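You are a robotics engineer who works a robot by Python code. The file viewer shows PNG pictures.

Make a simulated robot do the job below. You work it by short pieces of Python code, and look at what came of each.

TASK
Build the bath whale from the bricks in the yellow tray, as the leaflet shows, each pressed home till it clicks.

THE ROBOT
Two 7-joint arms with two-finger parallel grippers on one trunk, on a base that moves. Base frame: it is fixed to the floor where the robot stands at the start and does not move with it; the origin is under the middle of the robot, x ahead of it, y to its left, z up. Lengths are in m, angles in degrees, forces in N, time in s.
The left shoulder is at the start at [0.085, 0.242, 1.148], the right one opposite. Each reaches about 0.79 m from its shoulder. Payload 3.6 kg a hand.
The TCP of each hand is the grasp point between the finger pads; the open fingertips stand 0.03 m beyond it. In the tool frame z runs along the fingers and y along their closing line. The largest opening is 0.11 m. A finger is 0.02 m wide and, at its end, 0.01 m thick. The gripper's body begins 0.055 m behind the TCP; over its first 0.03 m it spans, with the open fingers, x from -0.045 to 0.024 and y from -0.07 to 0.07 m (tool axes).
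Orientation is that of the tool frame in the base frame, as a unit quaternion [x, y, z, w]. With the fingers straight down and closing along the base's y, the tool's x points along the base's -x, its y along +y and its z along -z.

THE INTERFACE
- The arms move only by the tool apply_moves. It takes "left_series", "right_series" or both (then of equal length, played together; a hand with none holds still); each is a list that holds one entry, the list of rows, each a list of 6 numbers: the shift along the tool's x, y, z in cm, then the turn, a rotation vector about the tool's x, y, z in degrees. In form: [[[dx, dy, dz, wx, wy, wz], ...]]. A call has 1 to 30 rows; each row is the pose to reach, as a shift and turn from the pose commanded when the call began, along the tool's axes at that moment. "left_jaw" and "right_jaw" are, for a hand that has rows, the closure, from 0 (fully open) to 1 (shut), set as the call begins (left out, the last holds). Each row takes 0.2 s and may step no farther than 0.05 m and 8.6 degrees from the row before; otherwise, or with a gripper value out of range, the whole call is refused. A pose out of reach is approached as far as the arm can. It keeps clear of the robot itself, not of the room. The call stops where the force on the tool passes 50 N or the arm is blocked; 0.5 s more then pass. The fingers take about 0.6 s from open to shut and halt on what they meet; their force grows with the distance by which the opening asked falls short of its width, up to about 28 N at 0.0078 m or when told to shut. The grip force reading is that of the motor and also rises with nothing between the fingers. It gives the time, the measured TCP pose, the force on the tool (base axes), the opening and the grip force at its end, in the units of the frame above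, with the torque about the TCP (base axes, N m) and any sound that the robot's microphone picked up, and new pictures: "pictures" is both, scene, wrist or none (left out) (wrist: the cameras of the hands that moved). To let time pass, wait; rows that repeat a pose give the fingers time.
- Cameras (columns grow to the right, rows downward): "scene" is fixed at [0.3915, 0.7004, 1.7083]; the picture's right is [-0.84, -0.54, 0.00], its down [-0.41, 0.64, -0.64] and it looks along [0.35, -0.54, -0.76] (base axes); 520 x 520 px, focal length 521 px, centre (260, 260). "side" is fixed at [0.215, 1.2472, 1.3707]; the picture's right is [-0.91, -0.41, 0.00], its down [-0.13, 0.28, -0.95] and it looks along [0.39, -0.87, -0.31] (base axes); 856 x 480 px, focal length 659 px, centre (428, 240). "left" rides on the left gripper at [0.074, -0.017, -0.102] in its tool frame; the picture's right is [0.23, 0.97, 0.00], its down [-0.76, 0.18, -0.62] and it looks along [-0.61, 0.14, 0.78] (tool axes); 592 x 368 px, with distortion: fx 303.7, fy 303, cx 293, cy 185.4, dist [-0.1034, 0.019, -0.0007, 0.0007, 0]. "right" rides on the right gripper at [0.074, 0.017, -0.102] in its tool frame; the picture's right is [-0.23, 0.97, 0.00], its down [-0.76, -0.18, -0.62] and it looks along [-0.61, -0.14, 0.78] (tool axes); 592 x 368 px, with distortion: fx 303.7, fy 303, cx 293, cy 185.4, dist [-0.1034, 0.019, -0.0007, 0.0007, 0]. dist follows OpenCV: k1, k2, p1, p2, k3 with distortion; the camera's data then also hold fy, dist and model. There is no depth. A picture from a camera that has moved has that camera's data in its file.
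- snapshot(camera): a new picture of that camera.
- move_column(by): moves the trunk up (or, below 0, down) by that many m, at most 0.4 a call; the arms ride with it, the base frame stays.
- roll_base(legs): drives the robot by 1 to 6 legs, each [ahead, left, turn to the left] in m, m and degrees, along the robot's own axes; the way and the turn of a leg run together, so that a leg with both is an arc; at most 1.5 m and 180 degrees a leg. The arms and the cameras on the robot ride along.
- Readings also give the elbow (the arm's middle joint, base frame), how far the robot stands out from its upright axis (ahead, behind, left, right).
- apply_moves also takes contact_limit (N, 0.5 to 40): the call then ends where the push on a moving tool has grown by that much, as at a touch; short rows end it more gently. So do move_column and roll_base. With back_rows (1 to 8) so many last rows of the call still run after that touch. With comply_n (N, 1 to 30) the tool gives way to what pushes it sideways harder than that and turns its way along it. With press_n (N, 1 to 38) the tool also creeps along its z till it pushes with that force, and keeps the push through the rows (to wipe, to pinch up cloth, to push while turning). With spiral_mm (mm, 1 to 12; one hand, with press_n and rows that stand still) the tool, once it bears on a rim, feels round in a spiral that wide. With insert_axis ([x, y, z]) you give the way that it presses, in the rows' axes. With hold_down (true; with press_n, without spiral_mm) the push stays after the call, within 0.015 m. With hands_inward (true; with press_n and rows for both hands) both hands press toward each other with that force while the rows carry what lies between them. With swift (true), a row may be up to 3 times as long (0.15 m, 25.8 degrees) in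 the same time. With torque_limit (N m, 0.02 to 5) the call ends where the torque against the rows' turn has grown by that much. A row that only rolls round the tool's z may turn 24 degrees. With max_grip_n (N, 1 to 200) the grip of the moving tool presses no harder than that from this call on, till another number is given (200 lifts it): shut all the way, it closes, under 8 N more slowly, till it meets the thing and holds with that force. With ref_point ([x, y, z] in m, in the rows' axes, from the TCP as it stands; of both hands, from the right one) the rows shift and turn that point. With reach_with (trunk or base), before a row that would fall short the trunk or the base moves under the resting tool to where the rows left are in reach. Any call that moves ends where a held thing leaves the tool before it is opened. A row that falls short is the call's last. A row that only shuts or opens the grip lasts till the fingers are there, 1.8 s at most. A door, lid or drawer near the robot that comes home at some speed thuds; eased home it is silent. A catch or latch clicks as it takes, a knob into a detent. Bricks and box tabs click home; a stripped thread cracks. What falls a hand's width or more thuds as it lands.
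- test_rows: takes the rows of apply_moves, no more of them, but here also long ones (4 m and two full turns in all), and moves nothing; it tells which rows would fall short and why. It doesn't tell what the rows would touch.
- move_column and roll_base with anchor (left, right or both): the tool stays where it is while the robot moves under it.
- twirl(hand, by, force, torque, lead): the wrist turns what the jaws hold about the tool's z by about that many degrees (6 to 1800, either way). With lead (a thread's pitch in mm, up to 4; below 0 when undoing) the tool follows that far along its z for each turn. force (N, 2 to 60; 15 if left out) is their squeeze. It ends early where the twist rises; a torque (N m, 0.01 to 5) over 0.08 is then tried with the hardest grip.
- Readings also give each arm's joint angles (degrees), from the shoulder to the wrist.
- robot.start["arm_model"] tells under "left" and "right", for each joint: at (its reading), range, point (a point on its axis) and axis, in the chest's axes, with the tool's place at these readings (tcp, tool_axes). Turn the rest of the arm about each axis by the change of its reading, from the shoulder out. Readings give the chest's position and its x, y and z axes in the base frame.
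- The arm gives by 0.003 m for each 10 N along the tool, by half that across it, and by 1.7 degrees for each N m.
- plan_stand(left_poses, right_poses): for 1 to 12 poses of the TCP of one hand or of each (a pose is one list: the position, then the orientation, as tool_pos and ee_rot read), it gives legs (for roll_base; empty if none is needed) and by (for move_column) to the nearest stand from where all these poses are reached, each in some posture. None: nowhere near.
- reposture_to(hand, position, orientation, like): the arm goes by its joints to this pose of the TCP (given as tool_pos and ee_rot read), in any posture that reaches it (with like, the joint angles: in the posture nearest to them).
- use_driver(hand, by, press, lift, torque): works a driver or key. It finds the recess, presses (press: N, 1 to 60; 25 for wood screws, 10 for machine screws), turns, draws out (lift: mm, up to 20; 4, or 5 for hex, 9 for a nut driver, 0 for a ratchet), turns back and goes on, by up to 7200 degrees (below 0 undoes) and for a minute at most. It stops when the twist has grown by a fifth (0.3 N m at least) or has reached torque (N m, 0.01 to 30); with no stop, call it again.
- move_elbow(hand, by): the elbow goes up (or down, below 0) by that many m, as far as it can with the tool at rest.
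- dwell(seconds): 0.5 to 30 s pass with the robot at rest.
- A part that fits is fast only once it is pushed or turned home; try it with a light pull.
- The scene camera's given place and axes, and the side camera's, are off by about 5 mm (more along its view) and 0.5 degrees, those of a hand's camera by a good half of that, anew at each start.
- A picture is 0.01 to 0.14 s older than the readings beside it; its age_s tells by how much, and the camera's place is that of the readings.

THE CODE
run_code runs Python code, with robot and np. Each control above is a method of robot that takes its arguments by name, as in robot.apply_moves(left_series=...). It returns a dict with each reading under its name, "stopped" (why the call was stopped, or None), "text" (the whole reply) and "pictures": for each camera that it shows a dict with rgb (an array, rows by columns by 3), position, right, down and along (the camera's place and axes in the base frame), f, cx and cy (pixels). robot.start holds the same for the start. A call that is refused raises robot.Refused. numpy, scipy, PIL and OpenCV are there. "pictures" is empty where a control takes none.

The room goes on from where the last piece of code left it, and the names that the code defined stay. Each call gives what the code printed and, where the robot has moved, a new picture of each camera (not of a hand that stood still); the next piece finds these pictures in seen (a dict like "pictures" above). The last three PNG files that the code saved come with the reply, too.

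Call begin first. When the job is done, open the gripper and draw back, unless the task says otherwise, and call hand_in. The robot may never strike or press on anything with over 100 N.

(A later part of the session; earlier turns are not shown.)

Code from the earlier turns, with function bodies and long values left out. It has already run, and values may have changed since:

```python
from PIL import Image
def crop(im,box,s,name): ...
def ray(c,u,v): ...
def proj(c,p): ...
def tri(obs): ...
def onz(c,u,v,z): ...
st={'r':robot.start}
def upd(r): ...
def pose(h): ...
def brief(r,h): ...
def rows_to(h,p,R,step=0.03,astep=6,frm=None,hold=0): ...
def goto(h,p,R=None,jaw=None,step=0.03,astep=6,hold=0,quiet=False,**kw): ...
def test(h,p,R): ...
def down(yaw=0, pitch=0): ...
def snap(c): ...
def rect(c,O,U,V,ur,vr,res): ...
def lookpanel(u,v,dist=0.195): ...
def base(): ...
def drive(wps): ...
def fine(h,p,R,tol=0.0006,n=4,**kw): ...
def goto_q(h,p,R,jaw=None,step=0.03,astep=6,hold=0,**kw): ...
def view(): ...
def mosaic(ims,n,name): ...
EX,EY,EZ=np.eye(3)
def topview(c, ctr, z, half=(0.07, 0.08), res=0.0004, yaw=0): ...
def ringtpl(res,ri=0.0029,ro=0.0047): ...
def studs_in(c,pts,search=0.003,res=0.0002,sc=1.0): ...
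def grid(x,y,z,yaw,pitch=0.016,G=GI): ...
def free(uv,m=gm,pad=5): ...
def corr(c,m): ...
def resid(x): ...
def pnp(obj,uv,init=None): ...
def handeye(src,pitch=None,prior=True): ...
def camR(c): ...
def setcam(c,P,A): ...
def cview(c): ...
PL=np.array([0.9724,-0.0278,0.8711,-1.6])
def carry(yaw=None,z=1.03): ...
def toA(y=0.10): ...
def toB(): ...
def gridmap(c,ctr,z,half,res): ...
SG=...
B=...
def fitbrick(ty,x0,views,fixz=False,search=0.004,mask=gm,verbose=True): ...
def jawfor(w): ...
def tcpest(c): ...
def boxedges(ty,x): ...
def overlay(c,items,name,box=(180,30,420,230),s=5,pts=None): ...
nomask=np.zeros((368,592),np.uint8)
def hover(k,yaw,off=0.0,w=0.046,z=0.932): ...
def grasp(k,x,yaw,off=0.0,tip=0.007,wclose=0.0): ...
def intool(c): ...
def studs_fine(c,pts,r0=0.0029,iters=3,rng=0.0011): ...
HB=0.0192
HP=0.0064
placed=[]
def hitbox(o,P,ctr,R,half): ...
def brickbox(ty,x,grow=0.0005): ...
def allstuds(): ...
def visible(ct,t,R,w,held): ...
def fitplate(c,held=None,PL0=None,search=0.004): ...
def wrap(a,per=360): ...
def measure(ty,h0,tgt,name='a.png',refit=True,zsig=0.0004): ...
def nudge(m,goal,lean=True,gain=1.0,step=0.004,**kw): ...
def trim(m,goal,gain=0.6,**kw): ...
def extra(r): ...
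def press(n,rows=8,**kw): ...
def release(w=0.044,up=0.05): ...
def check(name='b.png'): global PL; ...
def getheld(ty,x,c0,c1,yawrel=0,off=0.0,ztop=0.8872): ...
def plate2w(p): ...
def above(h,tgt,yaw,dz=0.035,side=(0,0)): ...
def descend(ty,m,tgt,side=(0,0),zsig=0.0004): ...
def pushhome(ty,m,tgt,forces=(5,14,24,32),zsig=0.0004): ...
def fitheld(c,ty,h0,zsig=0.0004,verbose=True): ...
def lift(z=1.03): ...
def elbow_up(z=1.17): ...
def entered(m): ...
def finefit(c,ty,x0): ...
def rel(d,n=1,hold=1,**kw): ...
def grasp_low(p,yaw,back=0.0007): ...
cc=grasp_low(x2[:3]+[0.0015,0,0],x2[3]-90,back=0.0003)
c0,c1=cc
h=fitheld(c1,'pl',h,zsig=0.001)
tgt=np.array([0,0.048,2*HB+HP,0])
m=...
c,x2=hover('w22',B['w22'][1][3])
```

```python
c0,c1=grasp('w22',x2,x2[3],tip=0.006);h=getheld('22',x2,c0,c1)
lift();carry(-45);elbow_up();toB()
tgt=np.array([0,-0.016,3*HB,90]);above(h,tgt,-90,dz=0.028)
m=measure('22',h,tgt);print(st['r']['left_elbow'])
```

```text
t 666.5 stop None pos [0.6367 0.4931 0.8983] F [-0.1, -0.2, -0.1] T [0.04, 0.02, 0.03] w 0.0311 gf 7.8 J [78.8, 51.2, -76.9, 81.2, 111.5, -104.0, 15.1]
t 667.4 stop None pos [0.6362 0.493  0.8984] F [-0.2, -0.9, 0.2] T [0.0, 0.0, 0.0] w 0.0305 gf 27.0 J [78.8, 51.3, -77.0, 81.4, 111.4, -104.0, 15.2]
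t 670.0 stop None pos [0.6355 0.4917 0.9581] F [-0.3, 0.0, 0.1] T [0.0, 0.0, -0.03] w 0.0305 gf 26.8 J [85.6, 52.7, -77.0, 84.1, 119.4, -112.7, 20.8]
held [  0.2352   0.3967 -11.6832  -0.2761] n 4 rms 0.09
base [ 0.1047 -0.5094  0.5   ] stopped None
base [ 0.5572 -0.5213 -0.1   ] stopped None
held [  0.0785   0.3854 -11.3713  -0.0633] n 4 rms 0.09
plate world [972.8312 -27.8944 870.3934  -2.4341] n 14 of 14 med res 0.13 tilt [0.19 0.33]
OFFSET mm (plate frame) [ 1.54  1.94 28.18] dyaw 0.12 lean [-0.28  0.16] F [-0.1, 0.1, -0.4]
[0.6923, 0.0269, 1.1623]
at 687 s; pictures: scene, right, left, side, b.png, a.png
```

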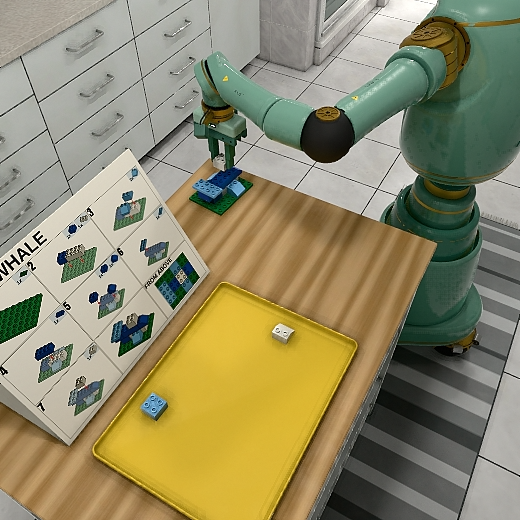

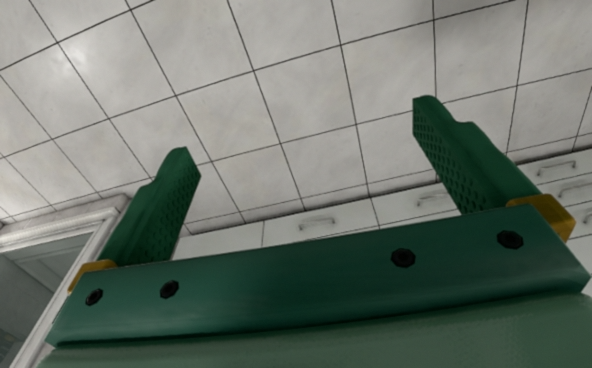

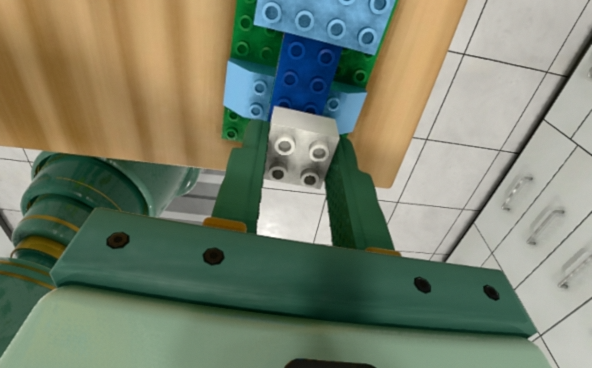

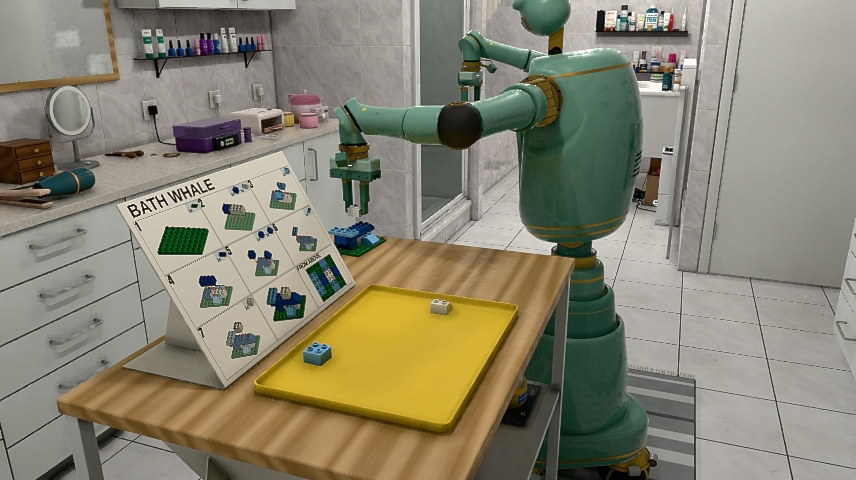

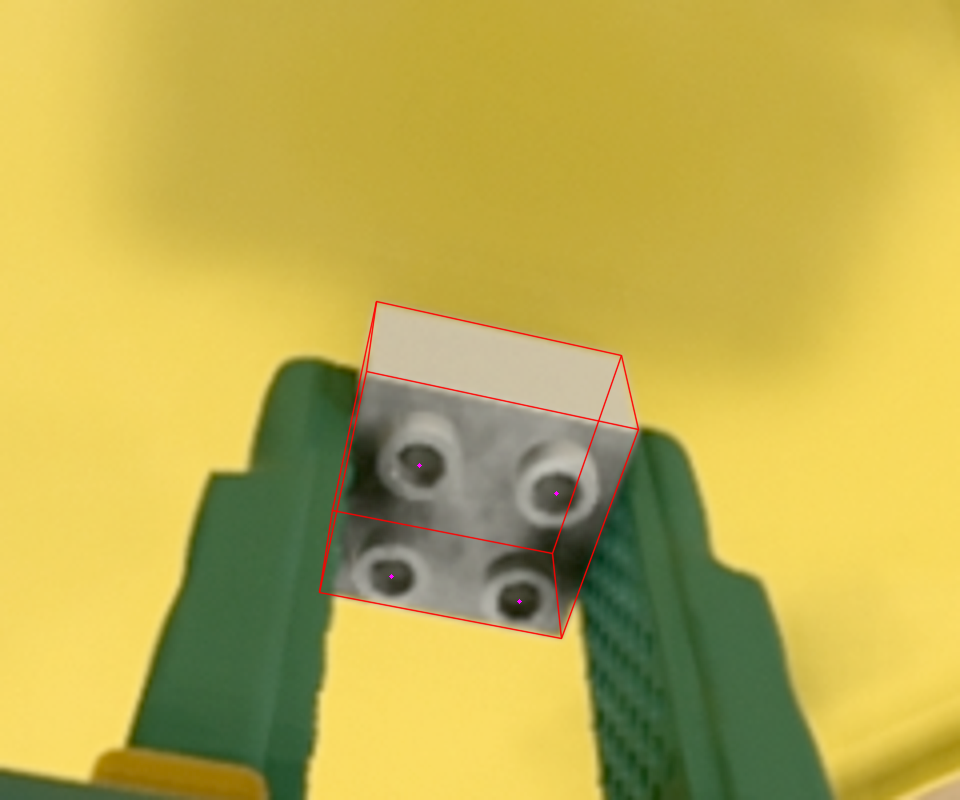

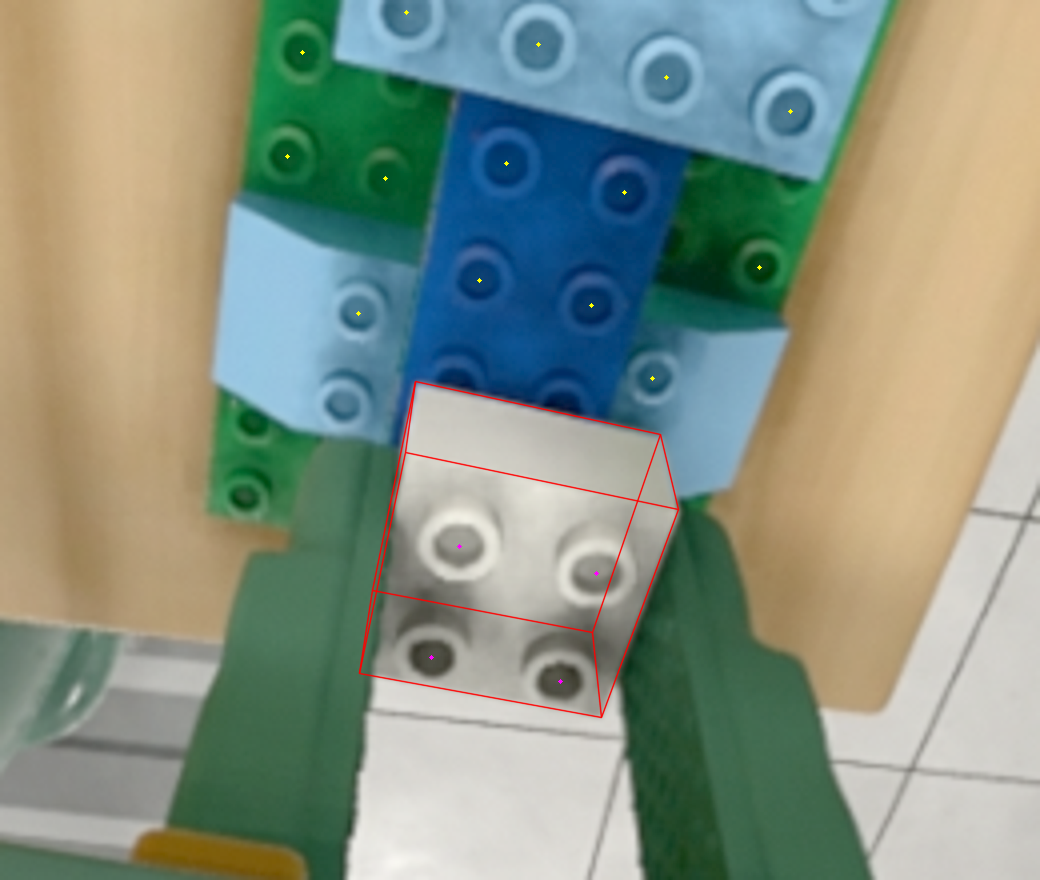

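```python
m=descend('22',m,tgt)
if entered(m): m=pushhome('22',m,tgt,forces=(5,16,22))
```

```text
held [  0.0041   0.3718 -11.2587  -0.0465] n 4 rms 0.09
plate world [974.2967 -26.7818 869.8992  -2.3327] n 14 of 14 med res 0.18 tilt [0.3  0.25]
OFFSET mm (plate frame) [-0.68 -0.02 24.1 ] dyaw 0.07 lean [-0.21  0.22] F [0.1, 0.4, 0.4]
held [  0.0001   0.3715 -11.276   -0.0235] n 4 rms 0.09
plate world [973.4424 -26.9946 870.2666  -2.4271] n 14 of 14 med res 0.14 tilt [0.32 0.35]
OFFSET mm (plate frame) [ 0.48 -0.2  14.75] dyaw 0.07 lean [-0.05 -0.07] F [1.2, 0.7, 0.7]
held [ -0.0115   0.3733 -11.2867  -0.0181] n 4 rms 0.10
plate world [973.6093 -27.1611 870.3548  -2.4698] n 13 of 13 med res 0.14 tilt [0.17 0.28]
OFFSET mm (plate frame) [0.24 1.26 8.02] dyaw 0.13 lean [-0.01 -0.17] F [0.0, -0.8, -0.2]
held [  0.0036   0.3745 -11.3196  -0.0109] n 4 rms 0.09
plate world [974.7645 -27.4289 870.4823  -2.5556] n 12 of 12 med res 0.15 tilt [0.28 0.19]
OFFSET mm (plate frame) [0.12 0.33 5.16] dyaw 0.18 lean [ 0.07 -0.06] F [0.4, 0.6, -0.4]
held [  0.0165   0.38   -11.3446  -0.0044] n 4 rms 0.10
plate world [973.706  -27.6995 869.7482  -2.7228] n 13 of 13 med res 0.13 tilt [0.22 0.35]
OFFSET mm (plate frame) [0.08 0.12 4.26] dyaw 0.39 lean [-0.05 -0.14] F [0.4, -0.2, -0.3]
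held [  0.0059   0.3768 -11.323   -0.0083] n 4 rms 0.09
plate world [973.9889 -28.1098 870.3173  -3.039 ] n 12 of 12 med res 0.14 tilt [0.22 0.27]
OFFSET mm (plate frame) [ 0.13 -0.14  3.61] dyaw 0.30 lean [ 0.08 -0.05] F [-0.7, -0.7, 0.8]
press 5 F [-1.9, -0.1, 3.4] T [0.02, 0.06, 0.03] z 0.9431 stop None
held [  0.0128   0.3755 -11.3374  -0.0124] n 4 rms 0.09
plate world [973.6895 -27.9356 870.7412  -3.0362] n 13 of 13 med res 0.16 tilt [0.04 0.35]
OFFSET mm (plate frame) [ 0.07 -0.13  3.08] dyaw 0.29 lean [-0.06 -0.23] F [-1.8, -0.1, 3.6]
press 16 F [0.5, 2.0, 16.8] T [-0.06, 0.08, -0.02] z 0.9401 stop None
   >> heard: click
held [  0.0188   0.3846 -11.3446   0.0051] n 4 rms 0.10
plate world [973.5124 -27.8414 870.7434  -3.0967] n 13 of 13 med res 0.13 tilt [0.1  0.32]
OFFSET mm (plate frame) [ 0.1  -0.12  0.25] dyaw 0.37 lean [-0.24 -0.23] F [0.5, 2.2, 17.5]
at 700 s; pictures: scene, left, side, a.png
```

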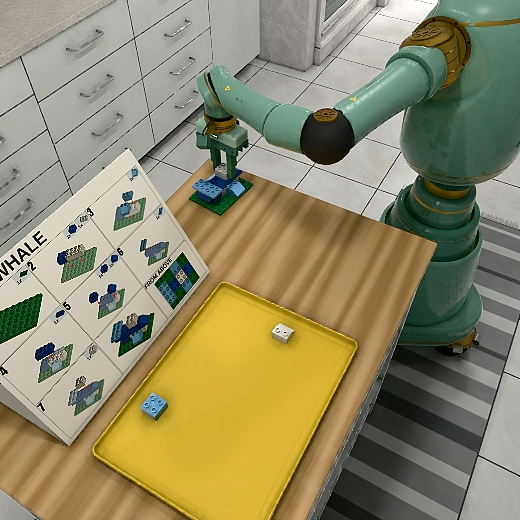

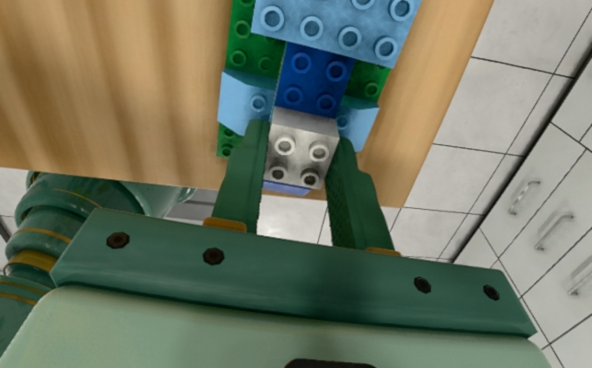

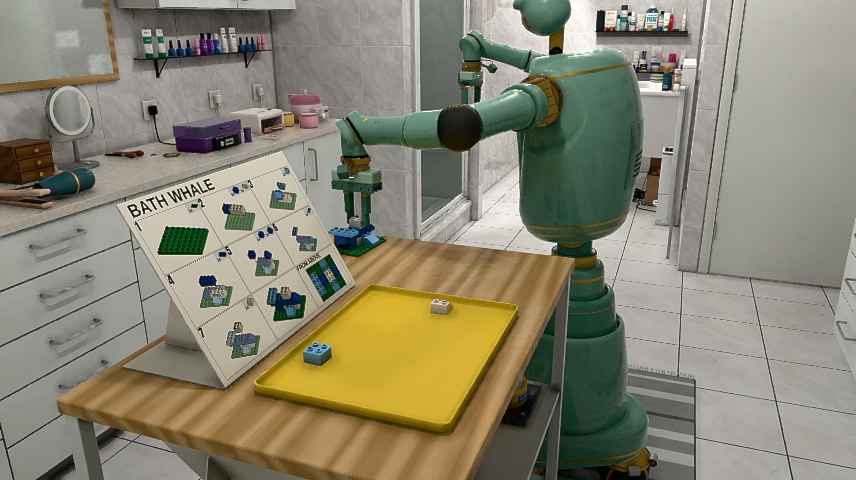

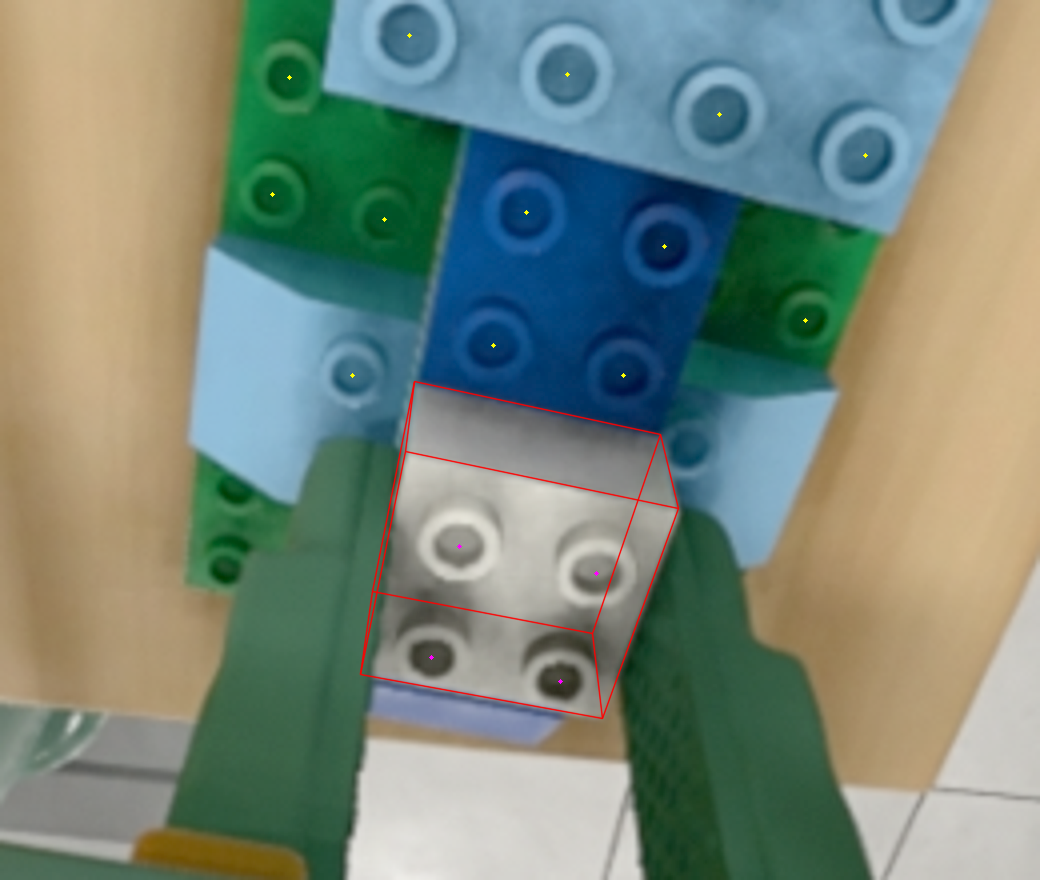

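```python
release(w=0.05,up=0.06);placed.append(('22',tgt.copy()))
goto_q('left',np.array([PL[0],PL[1]+0.0,1.02]),down(-90),jaw=0,hold=2)
ins=[]
for p,yaw,pit in [((PL[0]+0.005,PL[1]-0.0,1.01),-90,-12),((PL[0]-0.0,PL[1]+0.01,1.01),0,-12)]:
    goto_q('left',np.array(p),down(yaw,pit),hold=1);c=cview(view());ins.append(c)
    f=fitplate(c)
    for ty,x in placed:
        g=grid(*x,G=SG[ty]);idx=[i for i,s in enumerate(f['S']) if np.min(np.linalg.norm(g-s,axis=1))<1e-6]
        if idx:print('  ',ty,x[:3]*1000,'n',len(idx),'mean res px',f['res'][idx].mean(0).round(2))
Image.fromarray(topview(ins[0],PL[:2],0.90,half=(0.09,0.075),res=0.0002,yaw=-90)).save('a.png')
goto_q('left',np.array([0.87,-0.02,1.0]),down(0,15),hold=1)
goto_q('left',np.array([0.885,-0.02,0.945]),down(0,40),hold=1);c=cview(view());ins.append(c)
Image.fromarray(rect(c,np.array([PL[0]-0.016,PL[1],0.866]),-EY,EZ,(-0.09,0.09),(-0.04,0.085),0.00016)).save('b.png')
```

```text
press 2 F [0.9, 1.0, 2.6] T [-0.05, -0.07, 0.04] z 0.9401 stop None
open 0.0497 [-0.3, -0.3, 0.0]
plate world [973.0505 -27.2493 870.4114  -2.9822] n 25 of 27 med res 0.13 tilt [0.19 0.26]
   sl [-32.  -16.   19.2] n 2 mean res px [-0.    0.13]
   24 [ 0.   0.  38.4] n 4 mean res px [0.05 0.14]
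   pl [ 0.  48.  44.8] n 8 mean res px [-0.05 -0.05]
   22 [  0.  -16.   57.6] n 4 mean res px [-0.   -0.04]
plate world [973.8414 -28.0152 869.9268  -2.8985] n 32 of 34 med res 0.14 tilt [-0.1   0.22]
   sl [-32.  -16.   19.2] n 2 mean res px [-0.14  0.07]
   24 [ 0.   0.  38.4] n 4 mean res px [-0.13  0.08]
   sl [  0.  -48.   38.4] n 2 mean res px [-0.02  0.  ]
   pl [ 0.  48.  44.8] n 8 mean res px [ 0.07 -0.02]
   22 [  0.  -16.   57.6] n 4 mean res px [ 0.05 -0.02]
at 716 s; pictures: scene, left, side, a.png, b.png
```

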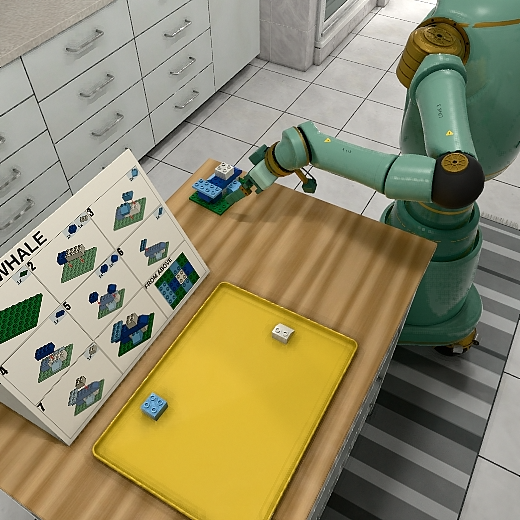

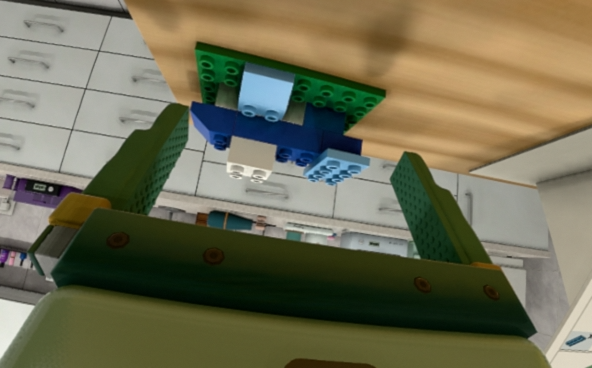

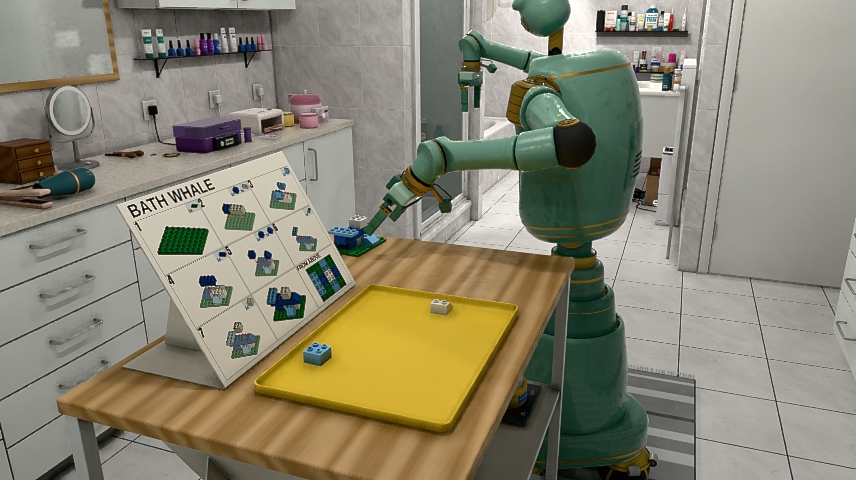

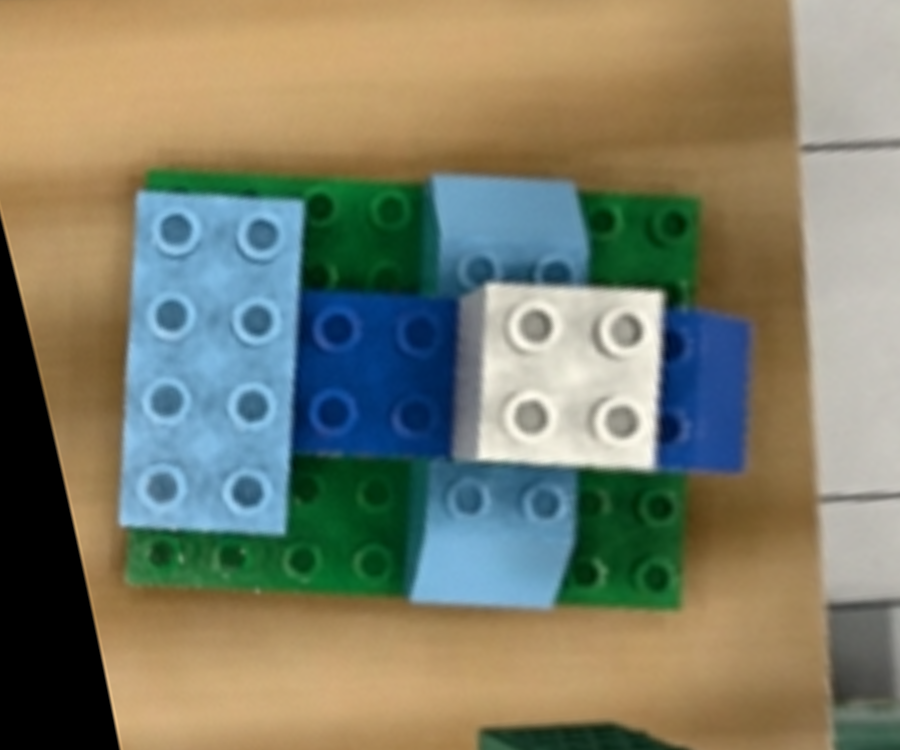

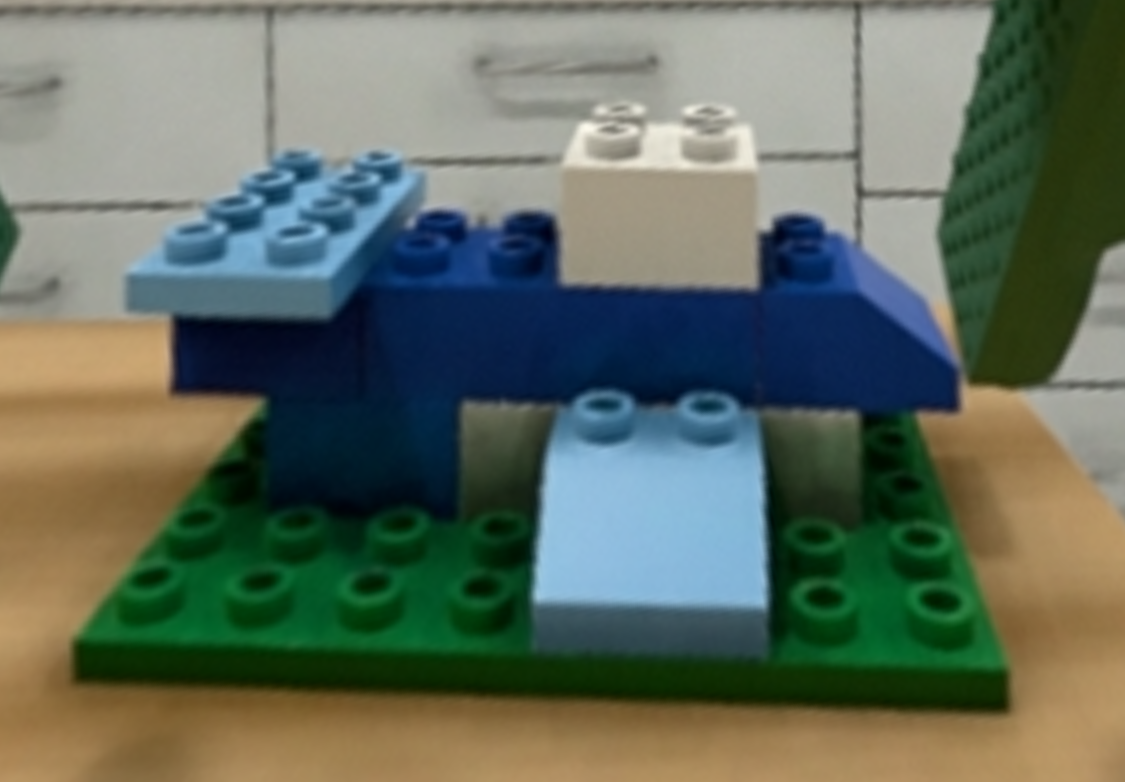

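```python
goto('left',np.array([0.87,-0.02,1.04]),down(0,25))
goto('left',np.array([0.95,-0.22,1.13]),down(0,0),jaw=0)
r=upd(robot.dwell(seconds=2));extra(r);brief(r,'left')
s=snap('scene');crop(s['rgb'],(170,130,290,240),8,'a.png')
```

```text
t 717.2 stop None pos [ 0.8721 -0.0204  1.0423] F [0.1, 0.2, 0.3] T [0.03, 0.0, 0.02] w 0.11 gf 0.1 J [97.1, 120.0, -80.5, 129.7, 115.5, -83.4, 34.5]
   err mm 3.1 deg 0.31
t 719.2 stop None pos [ 0.9468 -0.2191  1.1263] F [-0.4, -0.1, 0.3] T [-0.01, 0.02, 0.03] w 0.11 gf 0.1 J [106.2, 65.9, -69.6, 120.3, 165.2, -145.8, 116.4]
   err mm 5.0 deg 0.47
t 721.2 stop None pos [ 0.9468 -0.2186  1.126 ] F [0.9, -0.1, -0.1] T [0.04, -0.05, -0.01] w 0.11 gf 0.1 J [105.9, 66.0, -69.3, 120.4, 165.0, -145.6, 116.2]
at 721 s; pictures: scene, left, side, a.png
```

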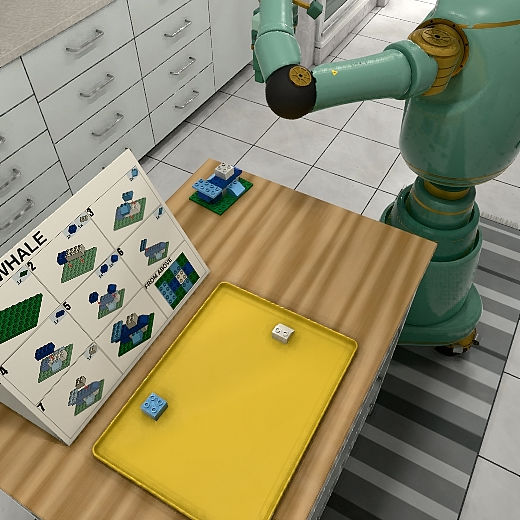

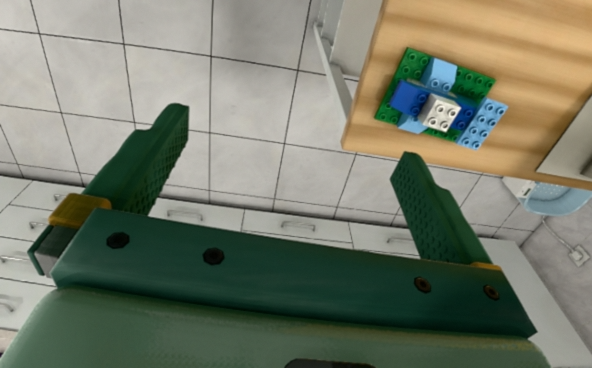

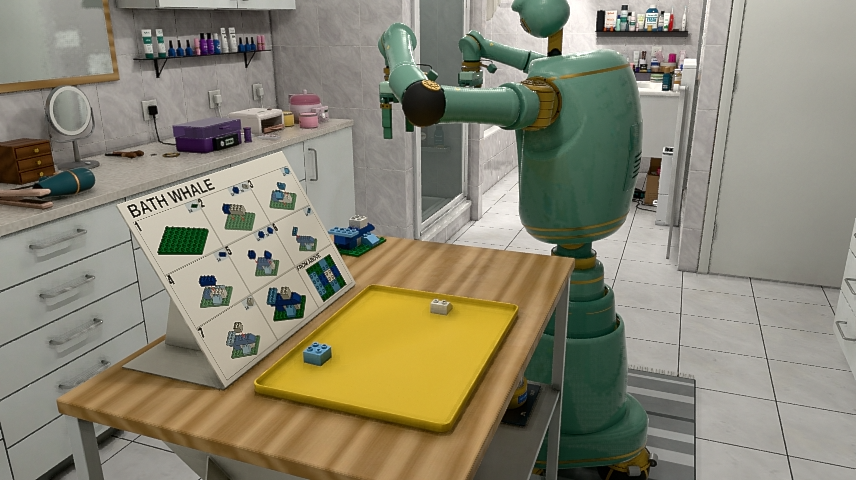

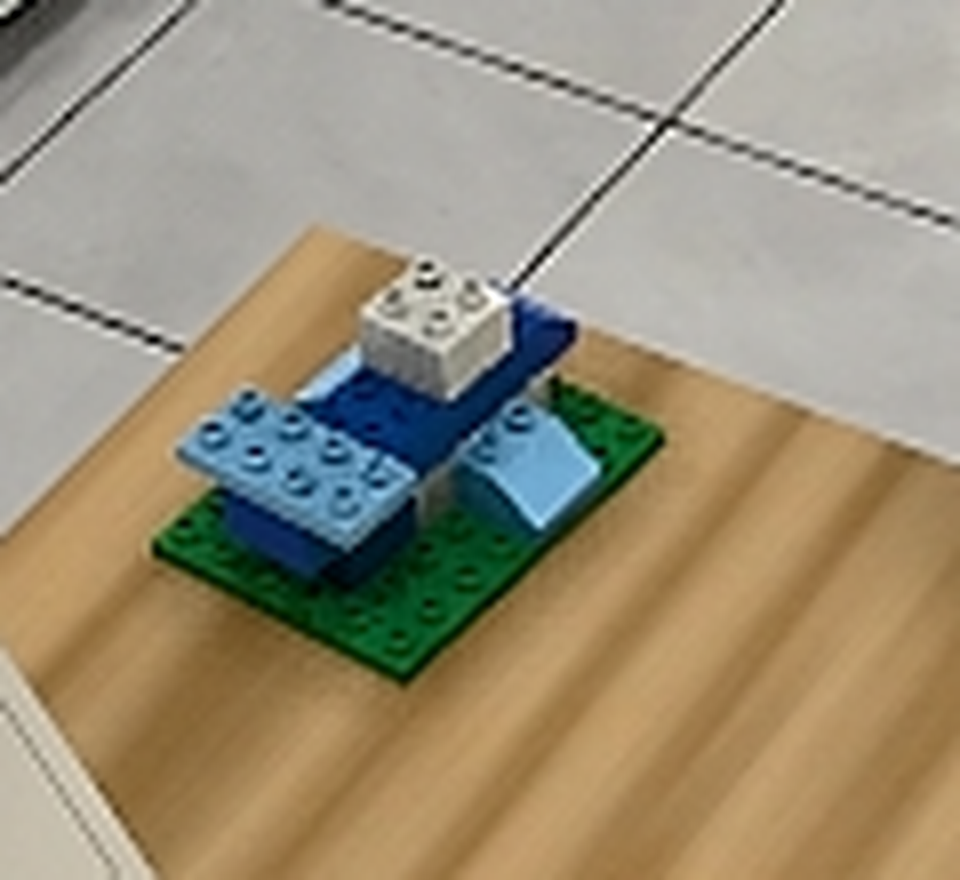

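Request:
hand_in()

```text
Handed in.
```

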